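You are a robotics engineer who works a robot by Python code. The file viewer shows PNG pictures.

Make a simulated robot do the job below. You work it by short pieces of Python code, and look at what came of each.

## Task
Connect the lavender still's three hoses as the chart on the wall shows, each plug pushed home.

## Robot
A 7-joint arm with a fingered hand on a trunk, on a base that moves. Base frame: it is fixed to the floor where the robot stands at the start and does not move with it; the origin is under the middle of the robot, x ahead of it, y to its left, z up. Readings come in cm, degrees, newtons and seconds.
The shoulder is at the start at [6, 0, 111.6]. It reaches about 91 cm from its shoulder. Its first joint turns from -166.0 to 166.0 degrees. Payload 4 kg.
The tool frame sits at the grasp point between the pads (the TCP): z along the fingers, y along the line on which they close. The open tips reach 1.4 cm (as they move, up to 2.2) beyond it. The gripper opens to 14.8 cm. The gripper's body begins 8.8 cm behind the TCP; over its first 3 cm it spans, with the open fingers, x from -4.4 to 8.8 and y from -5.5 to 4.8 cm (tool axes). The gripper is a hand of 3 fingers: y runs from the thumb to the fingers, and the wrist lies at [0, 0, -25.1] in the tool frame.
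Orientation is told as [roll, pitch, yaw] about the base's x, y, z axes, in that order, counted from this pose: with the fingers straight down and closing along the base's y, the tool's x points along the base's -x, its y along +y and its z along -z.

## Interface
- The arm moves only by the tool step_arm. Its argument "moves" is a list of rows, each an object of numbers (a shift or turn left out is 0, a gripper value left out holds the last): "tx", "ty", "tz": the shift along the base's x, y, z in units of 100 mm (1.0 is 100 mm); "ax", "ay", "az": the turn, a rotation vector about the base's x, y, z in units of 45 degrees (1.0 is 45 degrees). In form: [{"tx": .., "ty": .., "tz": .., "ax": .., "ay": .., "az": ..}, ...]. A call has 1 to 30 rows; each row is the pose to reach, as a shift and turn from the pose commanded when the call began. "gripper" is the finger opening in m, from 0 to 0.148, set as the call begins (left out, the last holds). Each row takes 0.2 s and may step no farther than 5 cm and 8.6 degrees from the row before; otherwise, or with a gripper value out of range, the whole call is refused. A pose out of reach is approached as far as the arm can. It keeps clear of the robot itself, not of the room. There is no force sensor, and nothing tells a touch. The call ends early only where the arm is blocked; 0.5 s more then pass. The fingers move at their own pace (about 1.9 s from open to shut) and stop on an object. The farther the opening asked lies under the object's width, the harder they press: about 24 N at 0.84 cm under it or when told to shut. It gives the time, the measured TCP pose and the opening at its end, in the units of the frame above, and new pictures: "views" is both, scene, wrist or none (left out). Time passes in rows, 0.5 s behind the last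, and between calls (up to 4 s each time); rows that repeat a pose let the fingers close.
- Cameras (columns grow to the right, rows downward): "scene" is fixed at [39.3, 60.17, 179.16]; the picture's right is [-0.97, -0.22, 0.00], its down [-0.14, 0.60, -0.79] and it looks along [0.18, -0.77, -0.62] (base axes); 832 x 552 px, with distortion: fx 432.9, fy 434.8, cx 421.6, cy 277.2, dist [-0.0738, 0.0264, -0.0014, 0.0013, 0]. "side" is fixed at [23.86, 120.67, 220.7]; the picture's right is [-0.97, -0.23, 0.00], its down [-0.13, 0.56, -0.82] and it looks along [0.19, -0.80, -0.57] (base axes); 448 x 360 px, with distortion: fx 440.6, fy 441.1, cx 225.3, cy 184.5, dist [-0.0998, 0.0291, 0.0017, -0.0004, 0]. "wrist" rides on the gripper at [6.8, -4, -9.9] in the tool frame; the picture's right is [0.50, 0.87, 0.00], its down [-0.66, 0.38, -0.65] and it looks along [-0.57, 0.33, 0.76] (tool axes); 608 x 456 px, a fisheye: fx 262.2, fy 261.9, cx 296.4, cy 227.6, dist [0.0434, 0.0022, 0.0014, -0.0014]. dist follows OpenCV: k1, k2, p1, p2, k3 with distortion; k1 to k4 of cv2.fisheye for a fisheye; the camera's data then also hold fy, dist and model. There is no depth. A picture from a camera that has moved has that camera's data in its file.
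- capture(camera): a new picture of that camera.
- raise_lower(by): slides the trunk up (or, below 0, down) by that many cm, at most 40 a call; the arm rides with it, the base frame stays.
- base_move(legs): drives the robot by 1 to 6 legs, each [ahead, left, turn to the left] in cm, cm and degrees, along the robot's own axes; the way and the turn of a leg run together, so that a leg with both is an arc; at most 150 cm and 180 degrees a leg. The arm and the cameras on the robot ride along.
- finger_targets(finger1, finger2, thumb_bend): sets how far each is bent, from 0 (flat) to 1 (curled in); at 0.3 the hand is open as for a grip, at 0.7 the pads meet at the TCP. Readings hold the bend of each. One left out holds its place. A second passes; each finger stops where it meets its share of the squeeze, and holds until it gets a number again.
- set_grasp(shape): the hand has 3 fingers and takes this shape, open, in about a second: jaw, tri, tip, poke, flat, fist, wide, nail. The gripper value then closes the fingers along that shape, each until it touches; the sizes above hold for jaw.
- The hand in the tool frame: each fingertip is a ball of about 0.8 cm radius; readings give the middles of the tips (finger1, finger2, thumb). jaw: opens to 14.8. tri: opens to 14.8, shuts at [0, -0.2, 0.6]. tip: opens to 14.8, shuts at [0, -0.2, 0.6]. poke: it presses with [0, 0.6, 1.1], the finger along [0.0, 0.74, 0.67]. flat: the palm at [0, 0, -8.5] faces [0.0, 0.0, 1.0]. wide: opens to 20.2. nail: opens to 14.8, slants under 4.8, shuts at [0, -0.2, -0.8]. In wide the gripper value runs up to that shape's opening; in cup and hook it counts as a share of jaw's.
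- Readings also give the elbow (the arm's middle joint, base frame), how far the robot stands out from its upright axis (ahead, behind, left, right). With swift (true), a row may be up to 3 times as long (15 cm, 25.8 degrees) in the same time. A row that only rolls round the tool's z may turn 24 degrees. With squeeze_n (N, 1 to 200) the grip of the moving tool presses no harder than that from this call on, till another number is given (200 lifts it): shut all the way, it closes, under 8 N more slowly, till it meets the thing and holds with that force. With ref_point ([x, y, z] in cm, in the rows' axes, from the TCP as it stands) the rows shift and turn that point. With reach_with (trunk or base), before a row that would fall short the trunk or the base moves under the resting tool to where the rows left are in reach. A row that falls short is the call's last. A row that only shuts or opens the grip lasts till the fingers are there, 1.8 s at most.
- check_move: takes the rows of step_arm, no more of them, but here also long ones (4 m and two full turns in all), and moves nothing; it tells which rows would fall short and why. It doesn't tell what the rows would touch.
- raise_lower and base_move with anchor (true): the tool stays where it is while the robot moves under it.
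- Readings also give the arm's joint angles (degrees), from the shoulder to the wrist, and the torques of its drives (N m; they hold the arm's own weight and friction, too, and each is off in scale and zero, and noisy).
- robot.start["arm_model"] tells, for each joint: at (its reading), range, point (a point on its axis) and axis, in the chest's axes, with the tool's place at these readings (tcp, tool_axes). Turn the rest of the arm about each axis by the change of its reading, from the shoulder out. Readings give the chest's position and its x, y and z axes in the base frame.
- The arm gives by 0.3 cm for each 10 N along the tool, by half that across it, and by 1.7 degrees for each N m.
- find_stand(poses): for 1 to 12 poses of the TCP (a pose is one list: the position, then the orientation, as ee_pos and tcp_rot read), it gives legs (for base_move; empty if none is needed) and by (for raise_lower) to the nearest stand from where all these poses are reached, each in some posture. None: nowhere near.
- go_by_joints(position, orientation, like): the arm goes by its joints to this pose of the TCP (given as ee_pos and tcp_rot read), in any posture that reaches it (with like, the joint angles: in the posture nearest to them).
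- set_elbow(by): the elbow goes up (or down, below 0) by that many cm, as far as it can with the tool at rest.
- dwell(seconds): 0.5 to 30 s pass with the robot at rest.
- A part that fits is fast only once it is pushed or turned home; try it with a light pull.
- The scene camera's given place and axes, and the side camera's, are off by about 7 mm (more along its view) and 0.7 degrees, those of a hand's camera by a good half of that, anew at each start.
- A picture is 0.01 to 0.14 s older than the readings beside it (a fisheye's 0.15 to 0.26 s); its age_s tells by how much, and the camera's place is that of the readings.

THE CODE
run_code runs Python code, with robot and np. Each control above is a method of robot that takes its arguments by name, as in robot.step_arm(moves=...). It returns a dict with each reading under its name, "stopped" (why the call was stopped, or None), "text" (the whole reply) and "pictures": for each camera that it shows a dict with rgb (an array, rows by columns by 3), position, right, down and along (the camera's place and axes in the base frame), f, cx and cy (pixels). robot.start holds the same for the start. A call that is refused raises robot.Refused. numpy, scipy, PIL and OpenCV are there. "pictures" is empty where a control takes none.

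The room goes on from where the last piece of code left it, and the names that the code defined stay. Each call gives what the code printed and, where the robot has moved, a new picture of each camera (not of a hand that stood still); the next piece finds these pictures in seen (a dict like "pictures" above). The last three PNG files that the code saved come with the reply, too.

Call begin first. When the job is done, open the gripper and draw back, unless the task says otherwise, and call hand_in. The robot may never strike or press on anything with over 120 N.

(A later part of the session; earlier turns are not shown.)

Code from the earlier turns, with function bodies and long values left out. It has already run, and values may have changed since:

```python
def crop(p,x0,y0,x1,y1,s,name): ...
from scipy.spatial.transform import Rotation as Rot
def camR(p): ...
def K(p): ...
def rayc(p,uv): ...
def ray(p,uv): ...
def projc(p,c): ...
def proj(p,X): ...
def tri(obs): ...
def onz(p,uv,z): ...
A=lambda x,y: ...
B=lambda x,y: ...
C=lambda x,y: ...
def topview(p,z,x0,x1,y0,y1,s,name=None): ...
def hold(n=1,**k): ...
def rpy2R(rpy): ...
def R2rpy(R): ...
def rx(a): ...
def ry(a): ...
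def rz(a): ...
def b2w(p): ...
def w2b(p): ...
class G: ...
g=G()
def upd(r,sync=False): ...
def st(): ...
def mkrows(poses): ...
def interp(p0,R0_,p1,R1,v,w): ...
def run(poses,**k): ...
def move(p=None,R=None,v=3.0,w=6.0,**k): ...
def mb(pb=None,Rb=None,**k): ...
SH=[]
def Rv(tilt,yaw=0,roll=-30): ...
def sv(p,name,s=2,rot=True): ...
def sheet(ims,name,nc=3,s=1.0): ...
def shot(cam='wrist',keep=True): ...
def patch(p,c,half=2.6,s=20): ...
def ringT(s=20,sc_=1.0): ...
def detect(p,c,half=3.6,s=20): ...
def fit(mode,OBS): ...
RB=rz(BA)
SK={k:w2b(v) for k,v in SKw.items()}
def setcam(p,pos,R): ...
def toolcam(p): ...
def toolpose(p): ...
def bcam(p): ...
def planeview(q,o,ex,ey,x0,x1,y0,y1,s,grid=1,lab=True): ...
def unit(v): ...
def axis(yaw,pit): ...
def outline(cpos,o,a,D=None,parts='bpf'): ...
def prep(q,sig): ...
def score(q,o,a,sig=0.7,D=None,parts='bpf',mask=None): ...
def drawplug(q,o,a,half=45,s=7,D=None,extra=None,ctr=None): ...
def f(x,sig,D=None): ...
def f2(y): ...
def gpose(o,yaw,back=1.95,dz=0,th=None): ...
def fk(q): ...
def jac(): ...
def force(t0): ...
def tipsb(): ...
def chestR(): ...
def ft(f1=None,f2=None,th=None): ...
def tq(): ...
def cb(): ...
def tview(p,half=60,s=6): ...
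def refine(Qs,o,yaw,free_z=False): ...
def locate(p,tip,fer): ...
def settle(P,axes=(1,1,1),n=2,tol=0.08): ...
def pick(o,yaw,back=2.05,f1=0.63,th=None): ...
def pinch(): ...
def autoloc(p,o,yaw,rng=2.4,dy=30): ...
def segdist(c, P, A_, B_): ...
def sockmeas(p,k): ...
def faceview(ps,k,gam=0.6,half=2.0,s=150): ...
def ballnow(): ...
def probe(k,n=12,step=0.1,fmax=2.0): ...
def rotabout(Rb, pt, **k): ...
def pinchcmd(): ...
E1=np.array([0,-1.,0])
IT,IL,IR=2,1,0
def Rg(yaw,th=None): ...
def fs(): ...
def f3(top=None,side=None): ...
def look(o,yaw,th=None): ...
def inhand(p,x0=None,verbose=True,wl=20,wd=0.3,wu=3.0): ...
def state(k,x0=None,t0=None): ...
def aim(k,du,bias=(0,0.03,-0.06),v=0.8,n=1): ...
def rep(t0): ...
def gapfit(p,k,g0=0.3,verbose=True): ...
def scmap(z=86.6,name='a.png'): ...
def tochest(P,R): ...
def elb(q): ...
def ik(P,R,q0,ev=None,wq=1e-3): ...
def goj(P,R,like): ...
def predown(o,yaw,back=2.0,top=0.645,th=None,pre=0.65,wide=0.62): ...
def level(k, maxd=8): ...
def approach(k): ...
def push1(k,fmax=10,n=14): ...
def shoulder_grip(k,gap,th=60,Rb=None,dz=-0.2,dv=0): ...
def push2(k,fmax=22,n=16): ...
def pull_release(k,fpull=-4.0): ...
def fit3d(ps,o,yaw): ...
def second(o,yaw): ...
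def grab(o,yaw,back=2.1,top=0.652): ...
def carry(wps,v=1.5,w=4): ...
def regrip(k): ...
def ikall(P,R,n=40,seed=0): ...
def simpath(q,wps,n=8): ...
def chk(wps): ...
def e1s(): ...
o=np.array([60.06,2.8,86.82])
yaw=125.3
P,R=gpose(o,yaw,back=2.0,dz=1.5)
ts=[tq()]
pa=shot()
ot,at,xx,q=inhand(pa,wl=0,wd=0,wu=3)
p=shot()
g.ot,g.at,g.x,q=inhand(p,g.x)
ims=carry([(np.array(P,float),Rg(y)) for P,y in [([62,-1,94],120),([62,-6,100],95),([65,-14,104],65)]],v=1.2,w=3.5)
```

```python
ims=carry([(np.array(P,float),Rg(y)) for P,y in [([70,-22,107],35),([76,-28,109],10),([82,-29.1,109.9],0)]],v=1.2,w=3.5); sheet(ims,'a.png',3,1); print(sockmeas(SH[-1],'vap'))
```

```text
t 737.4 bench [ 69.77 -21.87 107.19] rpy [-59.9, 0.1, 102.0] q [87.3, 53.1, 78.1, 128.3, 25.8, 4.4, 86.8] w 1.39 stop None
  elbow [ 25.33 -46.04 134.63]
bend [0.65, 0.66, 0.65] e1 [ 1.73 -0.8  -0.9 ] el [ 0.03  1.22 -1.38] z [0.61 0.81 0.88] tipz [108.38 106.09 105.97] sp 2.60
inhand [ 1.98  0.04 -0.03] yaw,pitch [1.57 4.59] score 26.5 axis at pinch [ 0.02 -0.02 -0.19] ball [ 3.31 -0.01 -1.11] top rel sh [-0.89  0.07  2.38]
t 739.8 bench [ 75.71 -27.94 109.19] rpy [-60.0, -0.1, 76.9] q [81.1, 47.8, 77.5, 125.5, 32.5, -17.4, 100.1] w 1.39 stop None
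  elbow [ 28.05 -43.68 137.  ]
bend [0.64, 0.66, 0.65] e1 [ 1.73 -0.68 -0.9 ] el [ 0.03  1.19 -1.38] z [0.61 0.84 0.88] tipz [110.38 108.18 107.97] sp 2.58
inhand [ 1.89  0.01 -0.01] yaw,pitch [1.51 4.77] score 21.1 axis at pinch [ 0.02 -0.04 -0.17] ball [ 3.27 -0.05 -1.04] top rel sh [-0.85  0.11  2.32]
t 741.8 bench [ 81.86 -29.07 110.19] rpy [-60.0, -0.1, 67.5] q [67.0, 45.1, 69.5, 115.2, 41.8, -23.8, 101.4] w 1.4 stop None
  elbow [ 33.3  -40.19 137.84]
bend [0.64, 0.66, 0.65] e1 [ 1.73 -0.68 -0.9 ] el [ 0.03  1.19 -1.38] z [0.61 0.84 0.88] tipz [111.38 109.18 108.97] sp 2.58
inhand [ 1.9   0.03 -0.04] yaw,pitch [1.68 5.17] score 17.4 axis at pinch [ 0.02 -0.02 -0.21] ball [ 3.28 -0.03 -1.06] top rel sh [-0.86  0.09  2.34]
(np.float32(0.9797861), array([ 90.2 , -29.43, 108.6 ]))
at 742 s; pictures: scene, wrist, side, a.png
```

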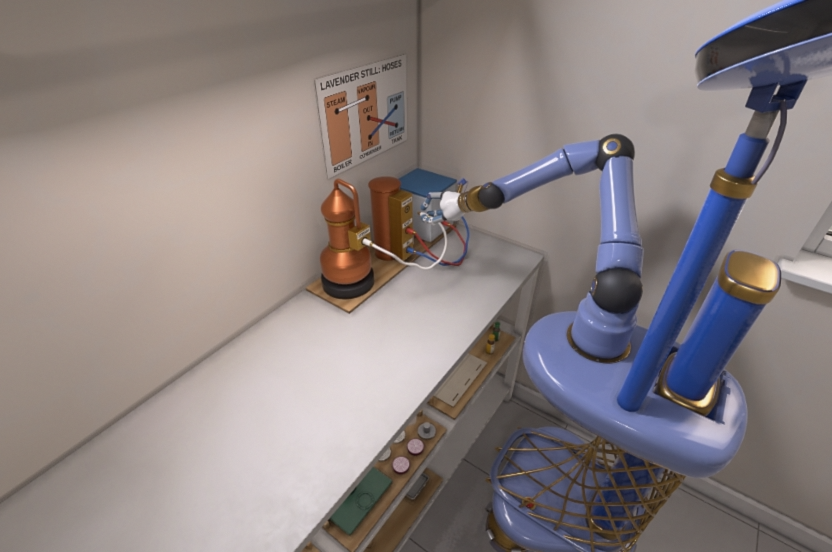

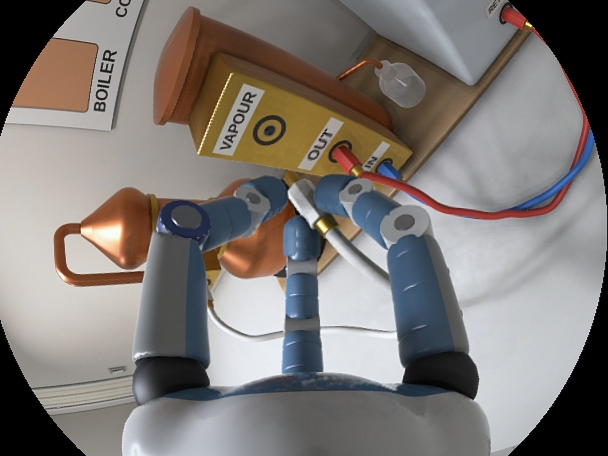

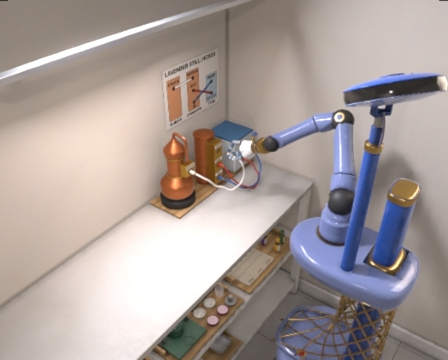

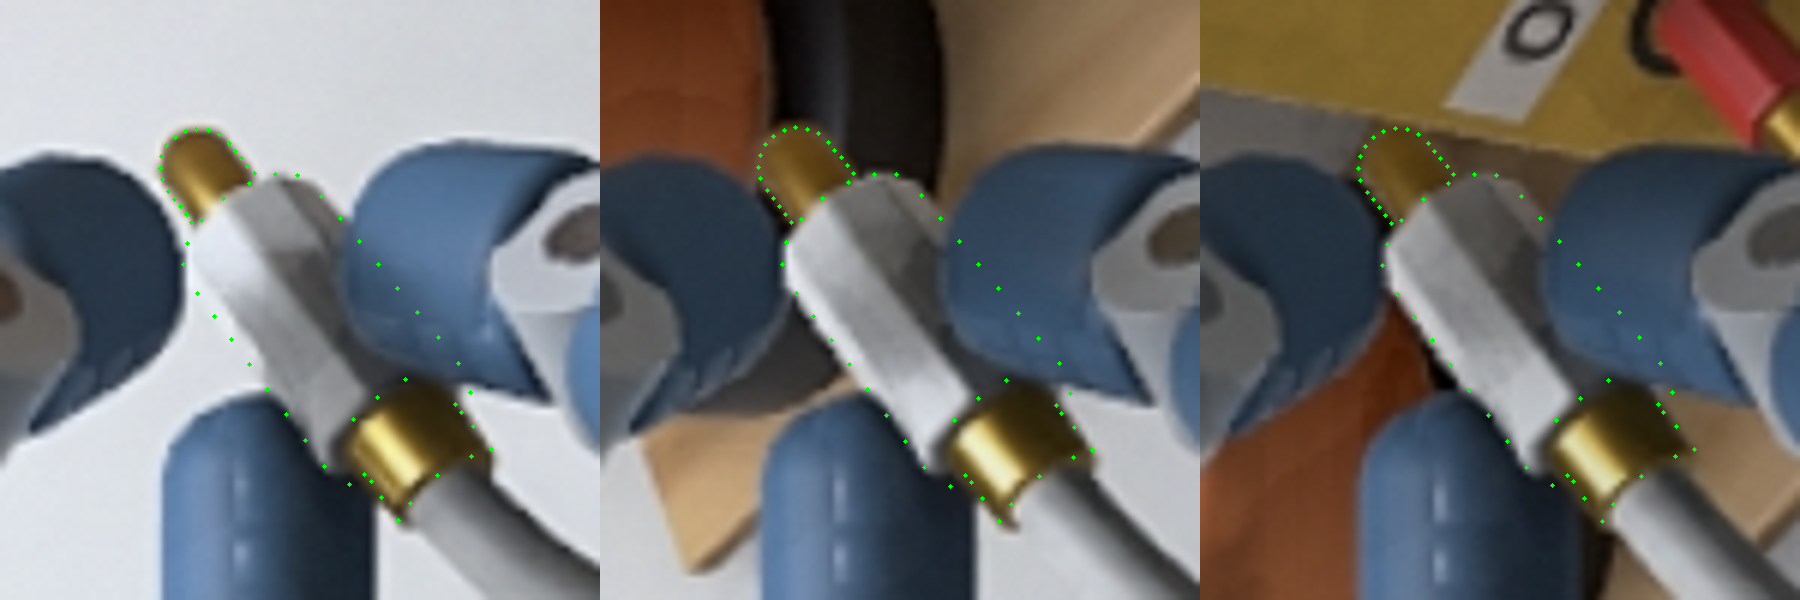

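```python
ims=approach('vap'); sheet(ims,'a.png',3,1); st(); fs()
```

```text
level by [ 0.    5.17 -1.68]
ball [-4.9   0.47  0.47] sh -5.93 yaw -0.2 pit 0.4 pinch [-7.83  0.49  0.69] sp 2.58 topu -6.59 fw 1.91 off [-0.01 -0.24] fit 19 F 
(np.float32(0.9695877), array([ 90.2 , -29.44, 108.63]))
ball [-2.16  0.14 -0.07] sh -3.19 yaw 1.6 pit 2.9 pinch [-5.1   0.03  0.13] sp 2.54 topu -3.89 fw 1.92 off [ 0.03 -0.35] fit 17 F 
(np.float32(0.97405213), array([ 90.2 , -29.55, 108.66]))
ball [-1.21  0.02 -0.11] sh -2.24 yaw -2.4 pit 1.7 pinch [-4.15  0.12  0.13] sp 2.54 topu -2.93 fw 1.92 off [ 0.02 -0.32] fit 17 F 
t 745.7 bench [ 85.71 -29.37 109.75] rpy [-54.8, 0.1, 65.6] q [51.1, 38.8, 52.3, 103.4, 64.0, -14.7, 89.4] w 1.47 stop None
bend [0.64, 0.66, 0.65] e1 [ 1.73 -0.68 -0.84] el [ 0.03  1.19 -1.34] z [0.61 0.84 0.92] tipz [110.81 108.71 108.54] sp 2.54
at 746 s; pictures: scene, wrist, side, a.png
```

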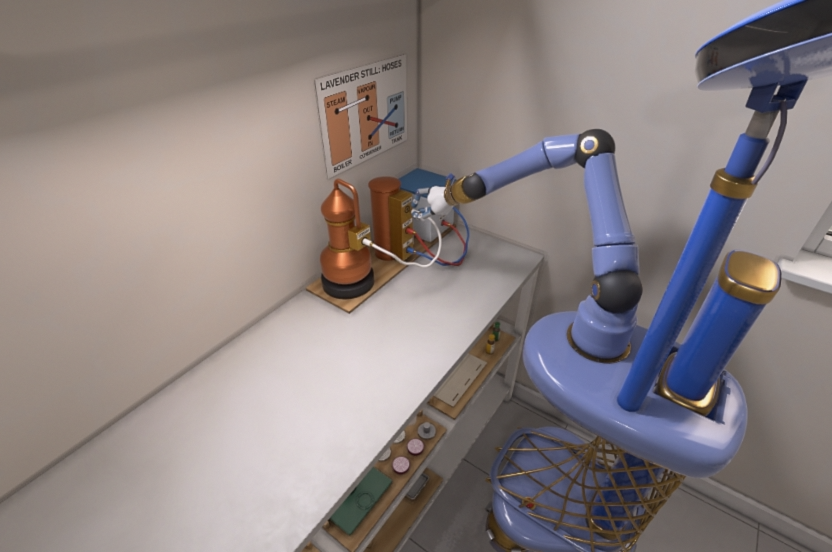

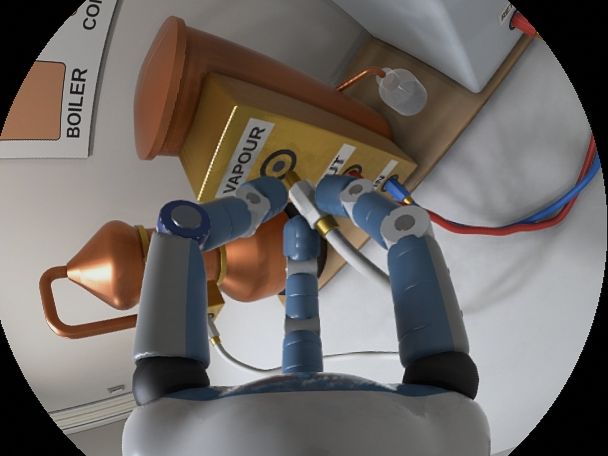

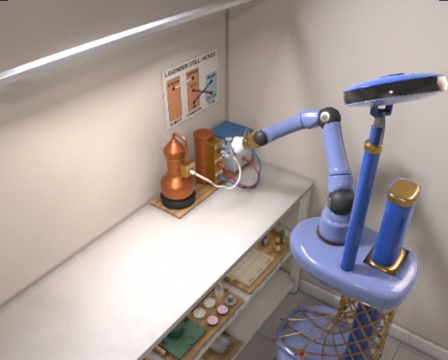

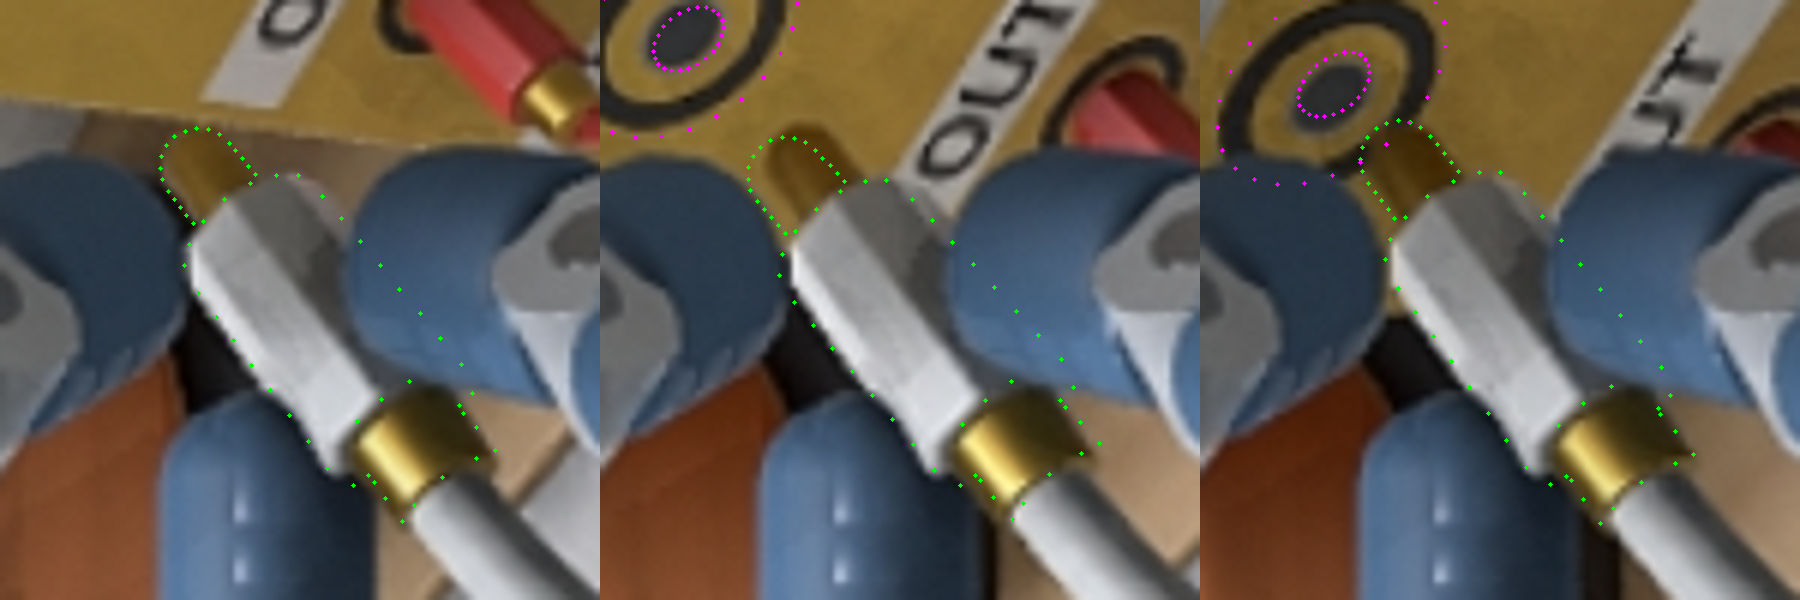

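```python
mb(cb()+[0,0.08,0.13]); im0=state('vap',g.x)
ims=push1('vap',fmax=9); sheet(ims,'a.png',5,0.6); im=gapfit(shot(),'vap'); sheet([im0,im],'b.png',2,1); st(); fs()
```

```text
ball [-1.11  0.03  0.09] sh -2.14 yaw -0.1 pit 3.9 pinch [-4.09 -0.    0.24] sp 2.54 topu -2.88 fw 1.96 off [ 0.05 -0.35] fit 18 F 
cmd [ 86.47 -29.48 109.8 ] pinch [-3.53 -0.01  0.21] topu -2.31 F [-0.39 -0.22  0.47] sp 2.54 e1 [-0.84 -0.68] el [-1.34  1.19] z [0.92 0.84]
cmd [ 86.67 -29.48 109.8 ] pinch [-3.3   0.02  0.25] topu -2.09 F [-0.69  0.02  0.55] sp 2.54 e1 [-0.84 -0.68] el [-1.34  1.19] z [0.92 0.84]
cmd [ 86.87 -29.48 109.8 ] pinch [-3.07 -0.1   0.17] topu -1.86 F [-0.38 -0.02  0.49] sp 2.54 e1 [-0.84 -0.68] el [-1.34  1.19] z [0.92 0.84]
cmd [ 87.07 -29.48 109.8 ] pinch [-3.24 -0.05  0.3 ] topu -1.83 F [ 1.09 -0.29 -0.26] sp 2.49 e1 [-1.08 -0.72] el [-1.3   1.16] z [0.8  0.68]
cmd [ 87.27 -29.48 109.8 ] pinch [-3.15 -0.14  0.15] topu -1.71 F [-0.74 -1.04  1.62] sp 2.29 e1 [-1.08 -0.78] el [-1.3   0.97] z [0.8  0.65]
cmd [ 87.47 -29.48 109.82] pinch [-2.9  -0.16  0.22] topu -1.46 F [ 3.14 -0.88  1.72] sp 2.29 e1 [-1.08 -0.9 ] el [-1.3   0.98] z [0.8  0.74]
cmd [ 87.67 -29.48 109.84] pinch [-2.84 -0.24  0.32] topu -1.43 F [ 4.45 -1.07  1.31] sp 2.27 e1 [-1.13 -0.9 ] el [-1.27  0.98] z [0.92 0.74]
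cmd [ 87.87 -29.48 109.86] pinch [-2.72 -0.12  0.28] topu -1.26 F [ 5.66 -0.79  0.3 ] sp 2.25 e1 [-1.11 -1.02] el [-1.2   1.05] z [0.86 0.76]
cmd [ 88.07 -29.48 109.88] pinch [-2.53 -0.07  0.37] topu -1.08 F [ 3.59 -0.59 -0.11] sp 2.25 e1 [-1.11 -1.02] el [-1.2   1.05] z [0.86 0.76]
cmd [ 88.27 -29.48 109.9 ] pinch [-2.48 -0.03  0.32] topu -1.02 F [ 8.18 -1.06  0.15] sp 2.25 e1 [-1.11 -1.02] el [-1.2   1.05] z [0.86 0.76]
cmd [ 88.47 -29.48 109.92] pinch [-2.34 -0.08  0.39] topu -0.87 F [ 9.27 -0.59 -0.33] sp 2.20 e1 [-1.11 -1.07] el [-1.2  1. ] z [0.86 0.78]
vap gap 0.66 yaw,pit [5.67 4.28] ring off [0.   0.28] n 24 score 19.4
t 753.5 bench [ 87.7  -29.49 110.19] rpy [-54.6, 0.1, 65.5] q [44.6, 38.7, 45.4, 97.9, 74.2, -11.7, 81.5] w 1.56 stop None
bend [0.64, 0.66, 0.65] e1 [ 1.73 -1.07 -1.11] el [ 0.03  1.   -1.2 ] z [0.61 0.78 0.86] tipz [111.25 108.86 108.79] sp 2.20
at 754 s; pictures: scene, wrist, side, a.png, b.png
```

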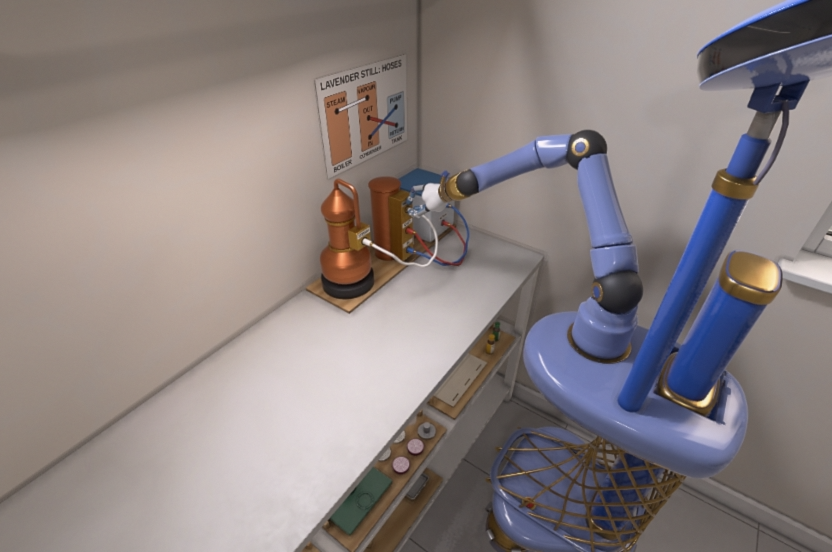

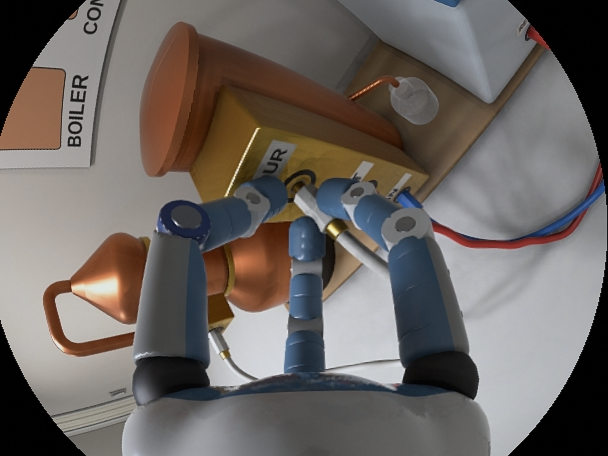

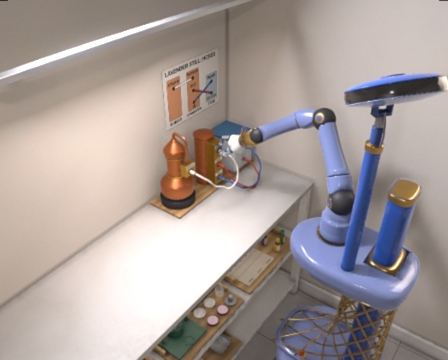

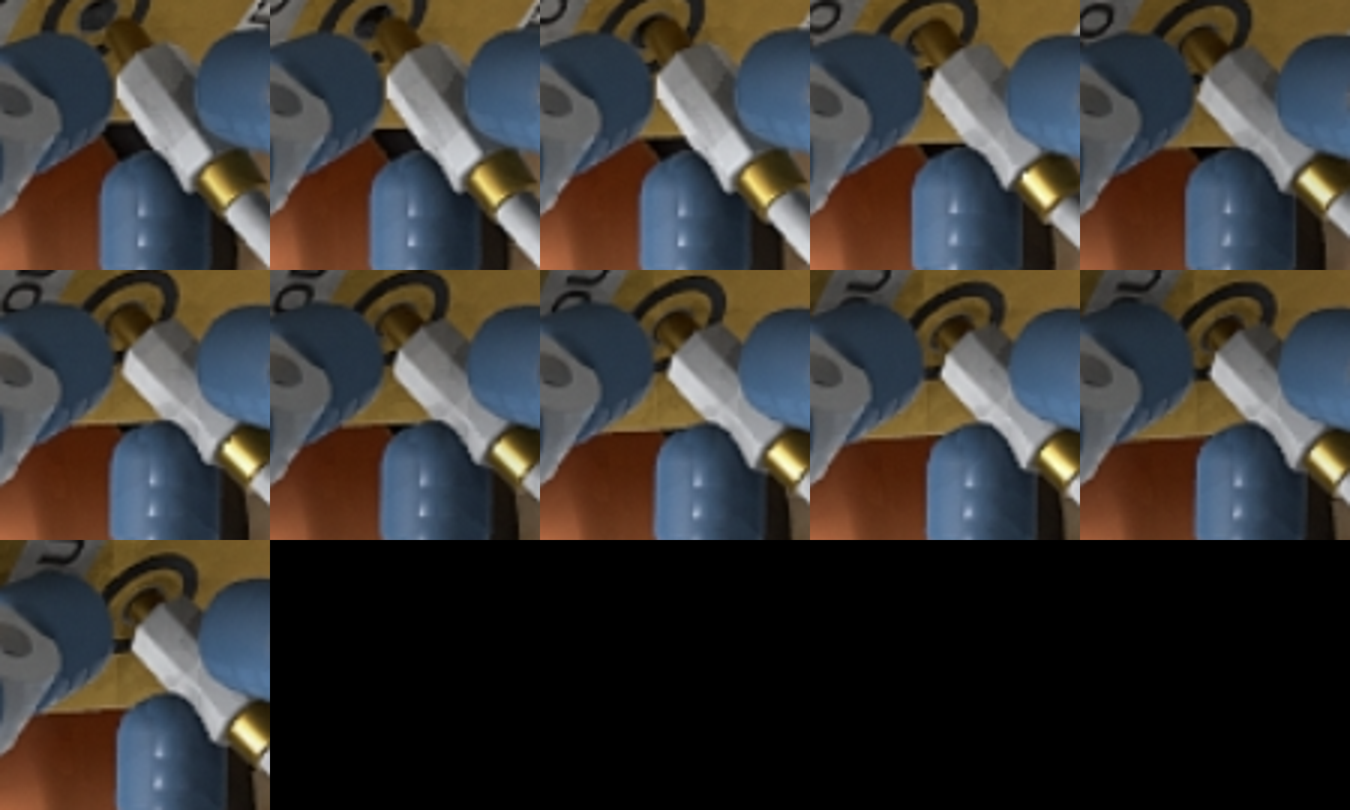

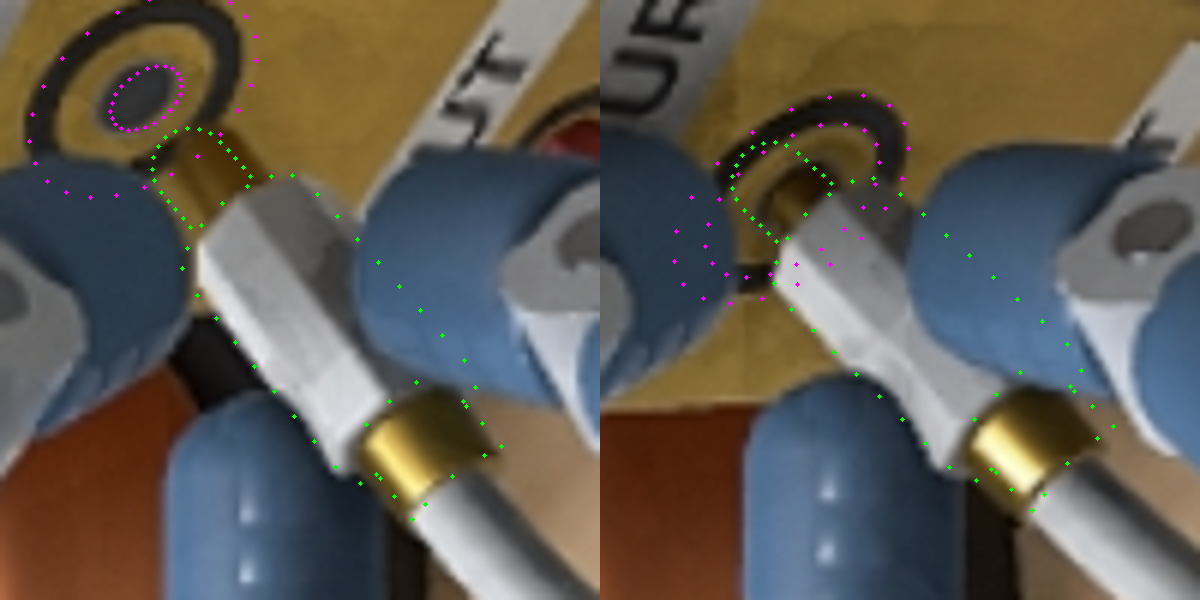

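```python
Rb=RB.T@g.cR; pin=tipsb()[[IL,IR]].mean(0); pt=(pin-w2b(g.p))
dR=Rot.from_rotvec([0,-np.radians(5.5),0]).as_matrix()
print('tool z before',Rb[:,2],'after',(dR@Rb)[:,2])
mb(cb()+pt-dR@pt+[0,0.1,0.0],dR@Rb,v=0.3,w=1.5); upd(hold(1)); im,F,sp=rep(g.t0); ims=[gapfit(SH[-1],'vap')]
for i in range(2):
    if g.gap<0.52 or F[0]>11: break
    mb(cb()+[0.15,0,0]); upd(hold(1)); im,F,sp=rep(g.t0); ims.append(gapfit(SH[-1],'vap'))
sheet(ims,'a.png',3,1); st(); fs()
```

```text
tool z before [ 0.82 -0.02 -0.58] after [ 0.87 -0.02 -0.5 ]
cmd [ 88.34 -29.38 109.91] pinch [-2.24 -0.03  0.36] topu -0.99 F [7.15 0.2  0.06] sp 2.17 e1 [-1.14 -1.07] el [-1.17  1.  ] z [0.8  0.78]
vap gap 0.63 yaw,pit [1.65 5.29] ring off [0.01 0.05] n 28 score 21.9
cmd [ 88.49 -29.38 109.91] pinch [-2.18 -0.08  0.37] topu -0.97 F [8.06 0.15 0.02] sp 2.17 e1 [-1.06 -1.01] el [-1.2   0.97] z [0.86 0.76]
vap gap 0.63 yaw,pit [2.04 5.22] ring off [0.02 0.04] n 24 score 21.3
cmd [ 88.64 -29.38 109.91] pinch [-2.06 -0.04  0.37] topu -0.82 F [ 8.34  0.84 -0.58] sp 2.16 e1 [-1.06 -1.05] el [-1.2   0.95] z [0.86 0.7 ]
vap gap 0.62 yaw,pit [1.43 4.82] ring off [-0.    0.01] n 26 score 18.6
t 756.5 bench [ 87.89 -29.41 110.16] rpy [-60.2, -0.2, 65.3] q [53.8, 46.6, 59.4, 101.6, 49.4, -21.3, 96.8] w 1.48 stop None
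bend [0.65, 0.66, 0.65] e1 [ 1.73 -1.05 -1.06] el [ 0.03  0.95 -1.2 ] z [0.61 0.7  0.86] tipz [111.36 108.9  108.81] sp 2.16
at 757 s; pictures: scene, wrist, side, a.png
```

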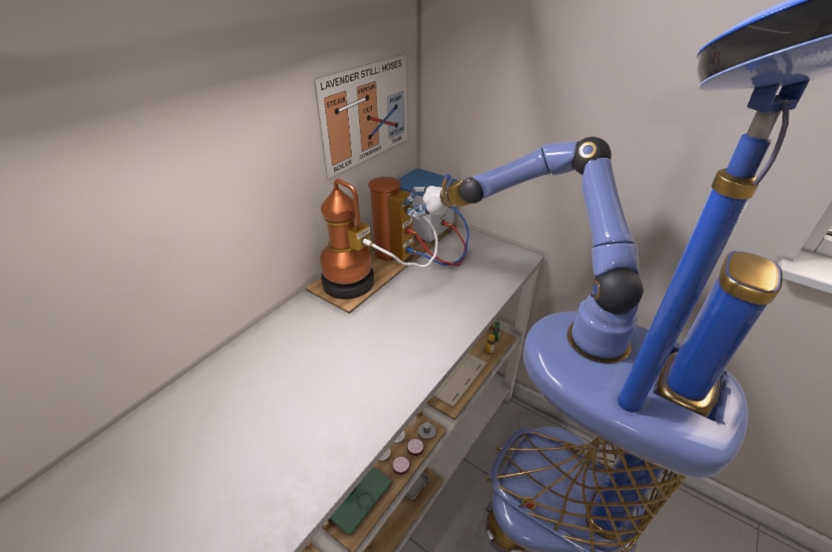

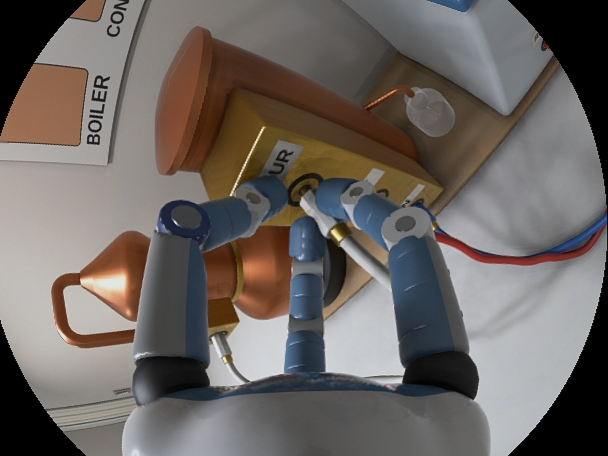

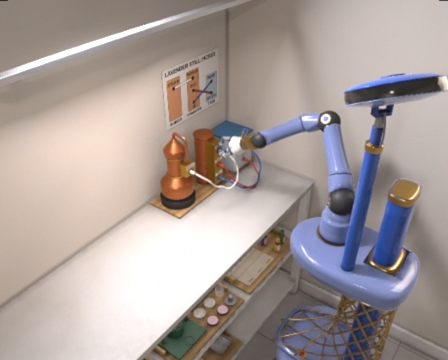

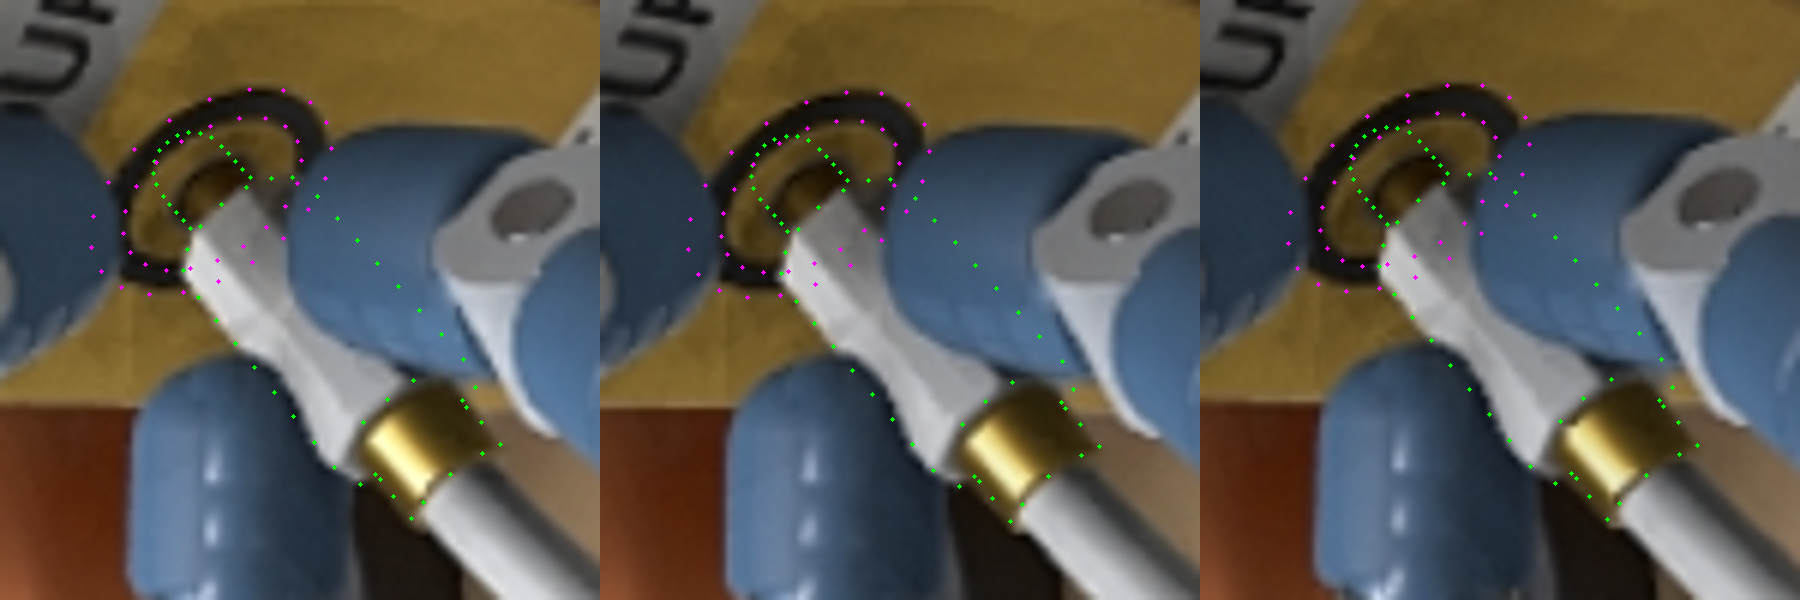

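```python
mb(cb()+[-0.25,0,0]); f3(None,0.62); upd(hold(1)); ims=[gapfit(shot(),'vap')]; fs()
upd(hold(3)); ims.append(gapfit(shot(),'vap'))
sheet(ims,'a.png',2,1); st()
```

```text
vap gap 0.62 yaw,pit [1.12 3.82] ring off [-0.02  0.07] n 27 score 21.6
bend [0.62, 0.62, 0.64] e1 [ 1.85 -1.43 -1.29] el [-0.03  1.6  -1.78] z [0.46 0.72 0.86] tipz [111.3  108.32 108.38] sp 3.39
vap gap 0.60 yaw,pit [1.21 3.5 ] ring off [-0.08  0.1 ] n 26 score 21.7
t 760.2 bench [ 88.11 -29.5  110.09] rpy [-60.5, -0.1, 65.3] q [54.0, 47.4, 59.9, 101.6, 48.2, -21.8, 97.2] w 2.04 stop None
at 760 s; pictures: scene, wrist, side, a.png
```

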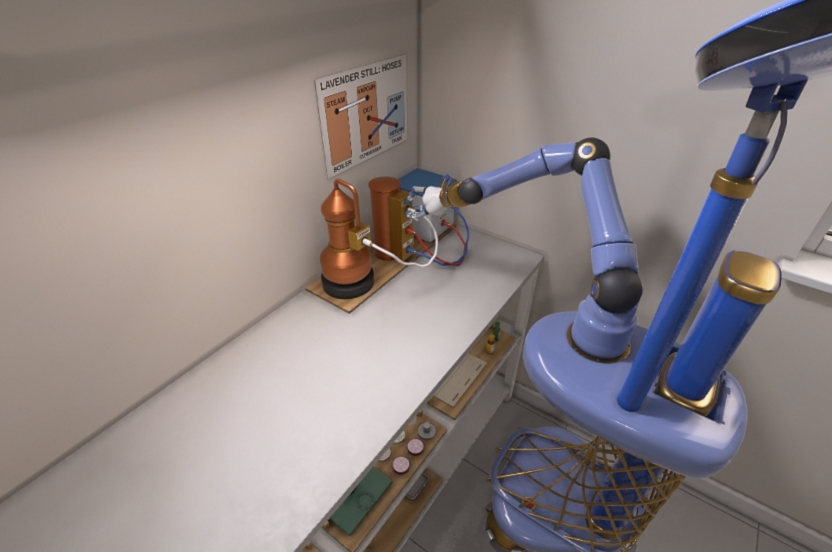

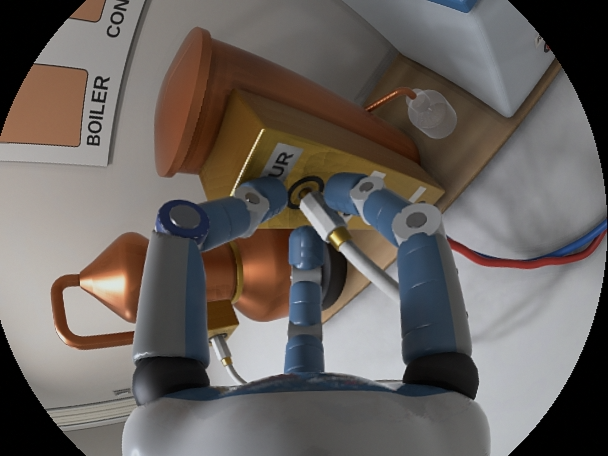

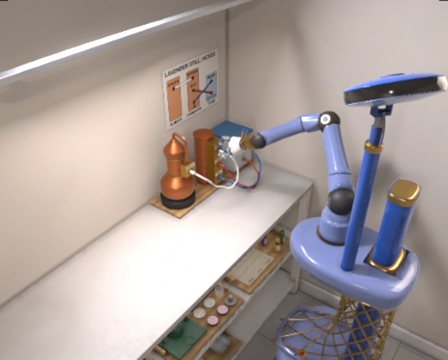

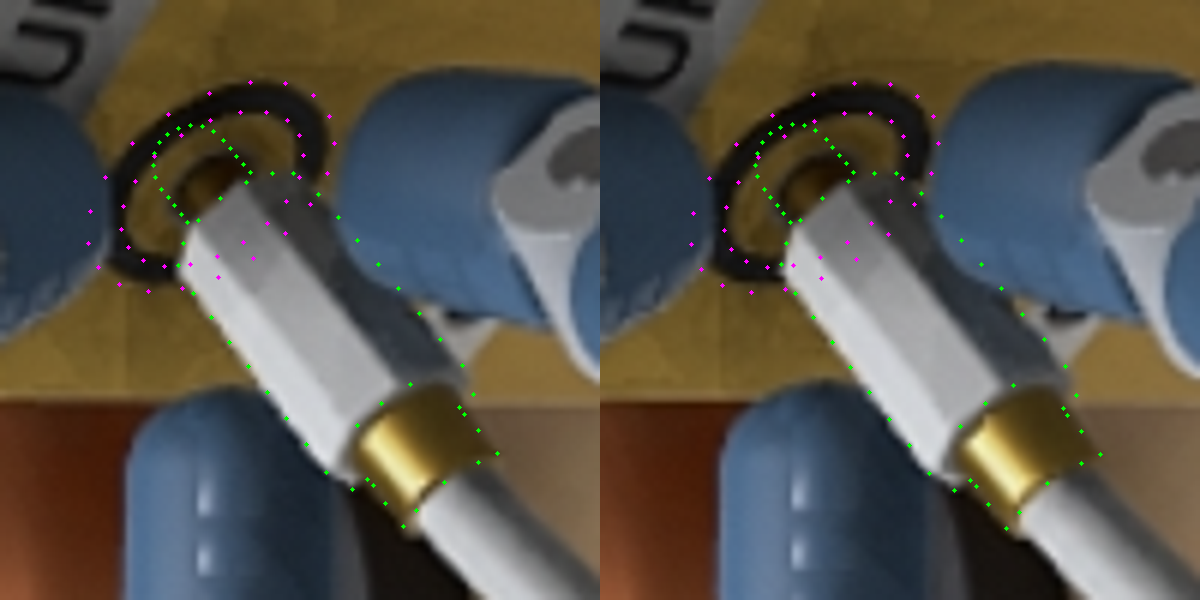

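```python
shoulder_grip('vap',0.61,dz=-0.22,dv=-0.05); upd(hold(1)); ims=[gapfit(shot(),'vap')]; print(tipsb()-SK['vap'])
sheet(ims,'a.png',1,1); st()
```

```text
bend [0.68, 0.68, 0.65] e1 [ 1.69 -0.45 -0.28] el [ 0.03  1.1  -1.08] z [0.62 0.59 0.54] tipz [110.4  108.56 108.72] sp 2.19
vap gap 0.53 yaw,pit [0.92 1.51] ring off [-0.02  0.12] n 35 score 18.9
[[-4.16 -1.04  0.03]
 [-4.16  1.15  0.02]
 [-3.07  0.07  1.85]]
t 764.4 bench [ 85.75 -29.44 109.25] rpy [-60.2, -0.2, 66.9] q [59.2, 47.7, 63.3, 106.9, 43.7, -22.2, 99.1] w 0.85 stop None
at 764 s; pictures: scene, wrist, side, a.png
```

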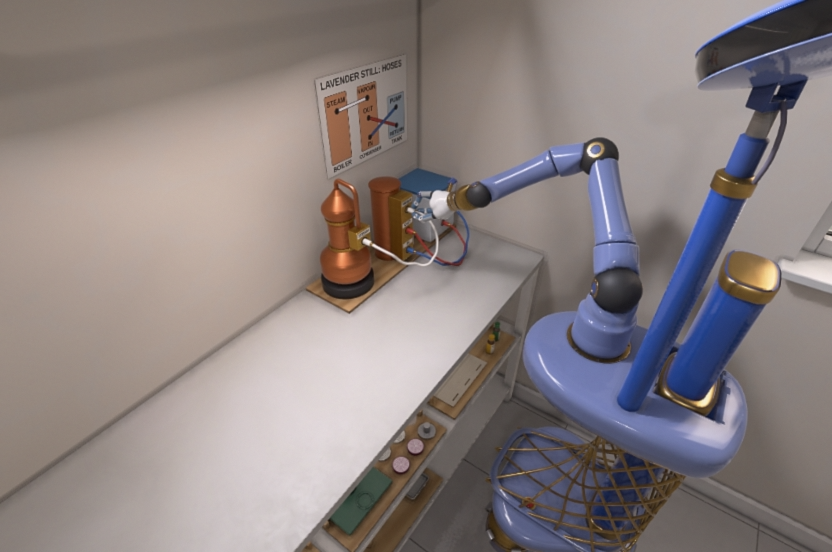

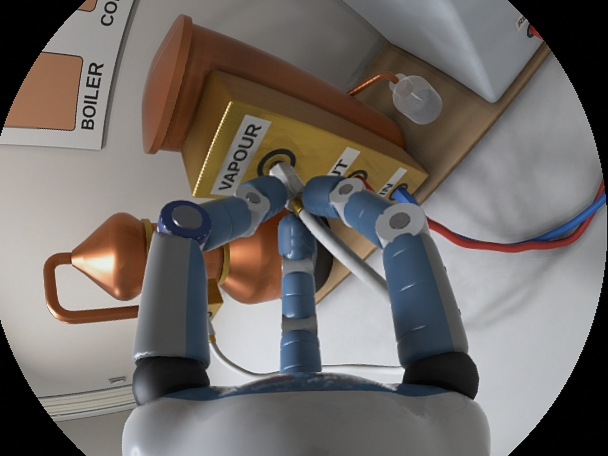

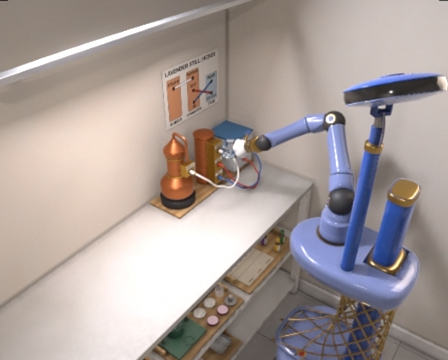

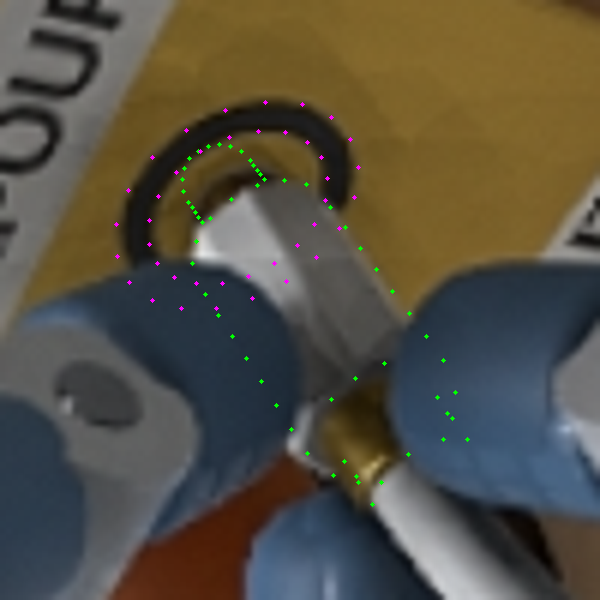

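```python
ims=push2('vap',fmax=19); sheet(ims,'a.png',5,0.5); st(); fs()
```

```text
cmd [ 86.14 -29.47 109.17] pinch [-3.88 -0.02 -0.14] topu -2.85 F [ 4.21 -0.13  0.16] sp 2.24 e1 [-0.51 -0.57] el [-1.16  1.08] z [0.66 0.75]
vap gap 0.59 yaw,pit [0.27 1.87] ring off [0.   0.02] n 35 score 17.0
cmd [ 86.34 -29.47 109.17] pinch [-4.01  0.03 -0.23] topu -2.87 F [ 3.83 -0.21  1.31] sp 2.19 e1 [-0.71 -0.7 ] el [-1.09  1.1 ] z [0.73 0.66]
vap gap 0.54 yaw,pit [0.35 4.6 ] ring off [ 0.   -0.04] n 36 score 18.4
cmd [ 86.54 -29.47 109.17] pinch [-3.83 -0.06  0.08] topu -2.75 F [ 7.46 -0.3   1.5 ] sp 2.07 e1 [-0.47 -0.42] el [-1.12  0.95] z [0.63 0.57]
vap gap 0.41 yaw,pit [-0.89  0.76] ring off [0.04 0.  ] n 34 score 19.6
cmd [ 86.74 -29.47 109.17] pinch [-3.69 -0.07  0.08] topu -2.61 F [ 8.09 -0.48  2.01] sp 2.07 e1 [-0.47 -0.42] el [-1.12  0.95] z [0.63 0.57]
vap gap 0.42 yaw,pit [1.27 0.51] ring off [-0.05  0.05] n 33 score 19.9
cmd [ 86.94 -29.47 109.17] pinch [-3.52 -0.04 -0.13] topu -2.38 F [10.37 -0.22 -0.02] sp 2.17 e1 [-0.72 -0.74] el [-1.08  1.09] z [0.75 0.66]
vap gap 0.32 yaw,pit [-0.27  3.54] ring off [-0.04  0.15] n 31 score 16.7
cmd [ 87.14 -29.47 109.17] pinch [-3.41 -0.04 -0.06] topu -2.18 F [ 9.09 -0.47  0.27] sp 2.35 e1 [-0.66 -0.66] el [-1.22  1.13] z [0.55 0.58]
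vap gap 0.32 yaw,pit [0.65 1.31] ring off [-0.05  0.21] n 30 score 17.4
cmd [ 87.34 -29.47 109.17] pinch [-3.33 -0.04  0.01] topu -2.12 F [12.16 -0.13  2.35] sp 2.30 e1 [-0.7  -0.66] el [-1.17  1.13] z [0.61 0.58]
vap gap 0.32 yaw,pit [-0.24  1.43] ring off [-0.02  0.16] n 29 score 18.8
cmd [ 87.54 -29.47 109.17] pinch [-2.99 -0.1   0.  ] topu -1.80 F [12.58  0.27  0.8 ] sp 2.23 e1 [-0.7  -0.59] el [-1.17  1.06] z [0.61 0.58]
vap gap 0.01 yaw,pit [0.17 0.98] ring off [-0.04  0.1 ] n 26 score 17.1
cmd [ 87.74 -29.47 109.17] pinch [-2.91 -0.08 -0.07] topu -1.76 F [ 9.65 -0.29  3.27] sp 2.23 e1 [-0.68 -0.73] el [-1.13  1.1 ] z [0.71 0.65]
vap gap -0.13 yaw,pit [-0.71  1.45] ring off [0.02 0.02] n 26 score 16.8
cmd [ 87.94 -29.47 109.17] pinch [-2.84  0.05 -0.02] topu -1.89 F [19.3  -1.72  3.57] sp 2.21 e1 [-0.51 -0.59] el [-1.09  1.12] z [0.8  0.86]
vap gap -0.08 yaw,pit [-0.59  1.71] ring off [ 0.03 -0.06] n 28 score 18.4
t 771.5 bench [ 86.86 -29.51 109.24] rpy [-59.7, -0.2, 67.1] q [56.0, 47.3, 60.4, 103.5, 46.9, -20.0, 97.2] w 1.05 stop None
bend [0.67, 0.67, 0.65] e1 [ 1.69 -0.59 -0.51] el [ 0.03  1.12 -1.09] z [0.62 0.86 0.8 ] tipz [110.39 108.3  108.39] sp 2.21
at 771 s; pictures: scene, wrist, side, a.png
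```

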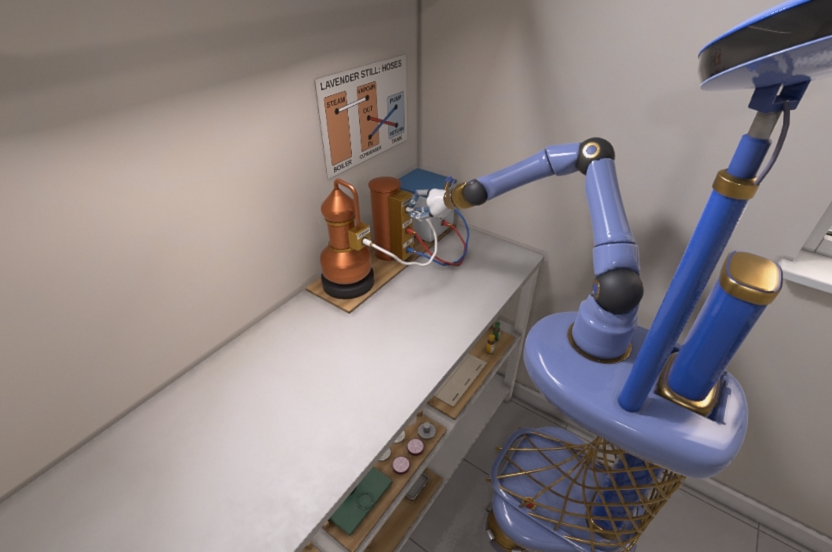

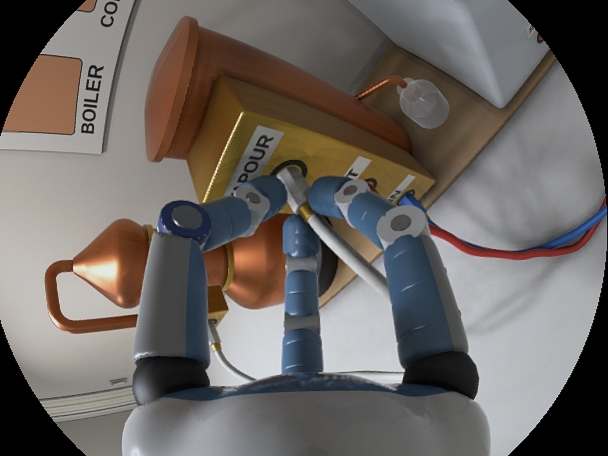

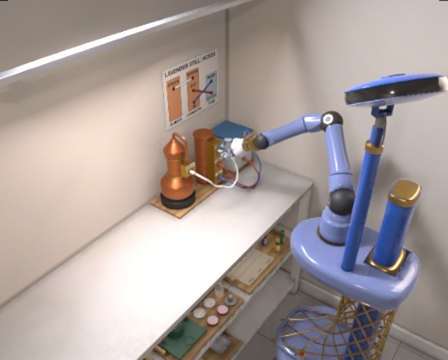

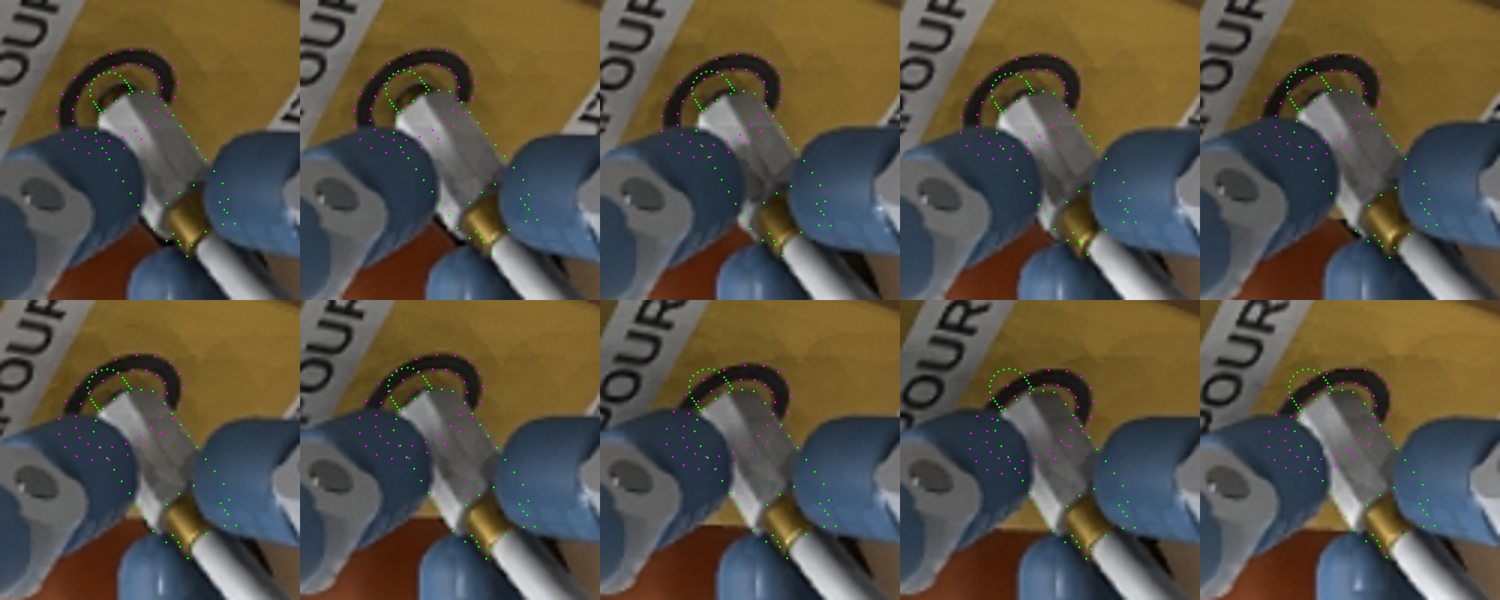

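```python
ims=pull_release('vap'); sheet(ims,'a.png',3,1); st()
mb(cb()+[-1.0,0,3.5],v=1); upd(hold(1)); p=shot(); sv(p,'b.png')
```

```text
pull [-6.95 -0.17  0.58] 0
vap gap -0.04 yaw,pit [-0.04  2.86] ring off [-0.01  0.09] n 26 score 18.0
bend [0.62, 0.62, 0.65] e1 [ 1.69 -1.13 -1.12] el [ 0.03  1.87 -1.92] z [0.62 0.61 0.7 ] tipz [110.52 108.08 108.04] sp 3.79
vap gap -0.10 yaw,pit [-0.74  0.84] ring off [0.04 0.01] n 35 score 15.4
t 776.3 bench [ 85.74 -29.6  109.43] rpy [-60.2, -0.1, 66.9] q [59.3, 47.2, 63.2, 106.8, 44.2, -21.7, 99.1] w 1.93 stop None
at 778 s; pictures: scene, wrist, side, a.png, b.png
```

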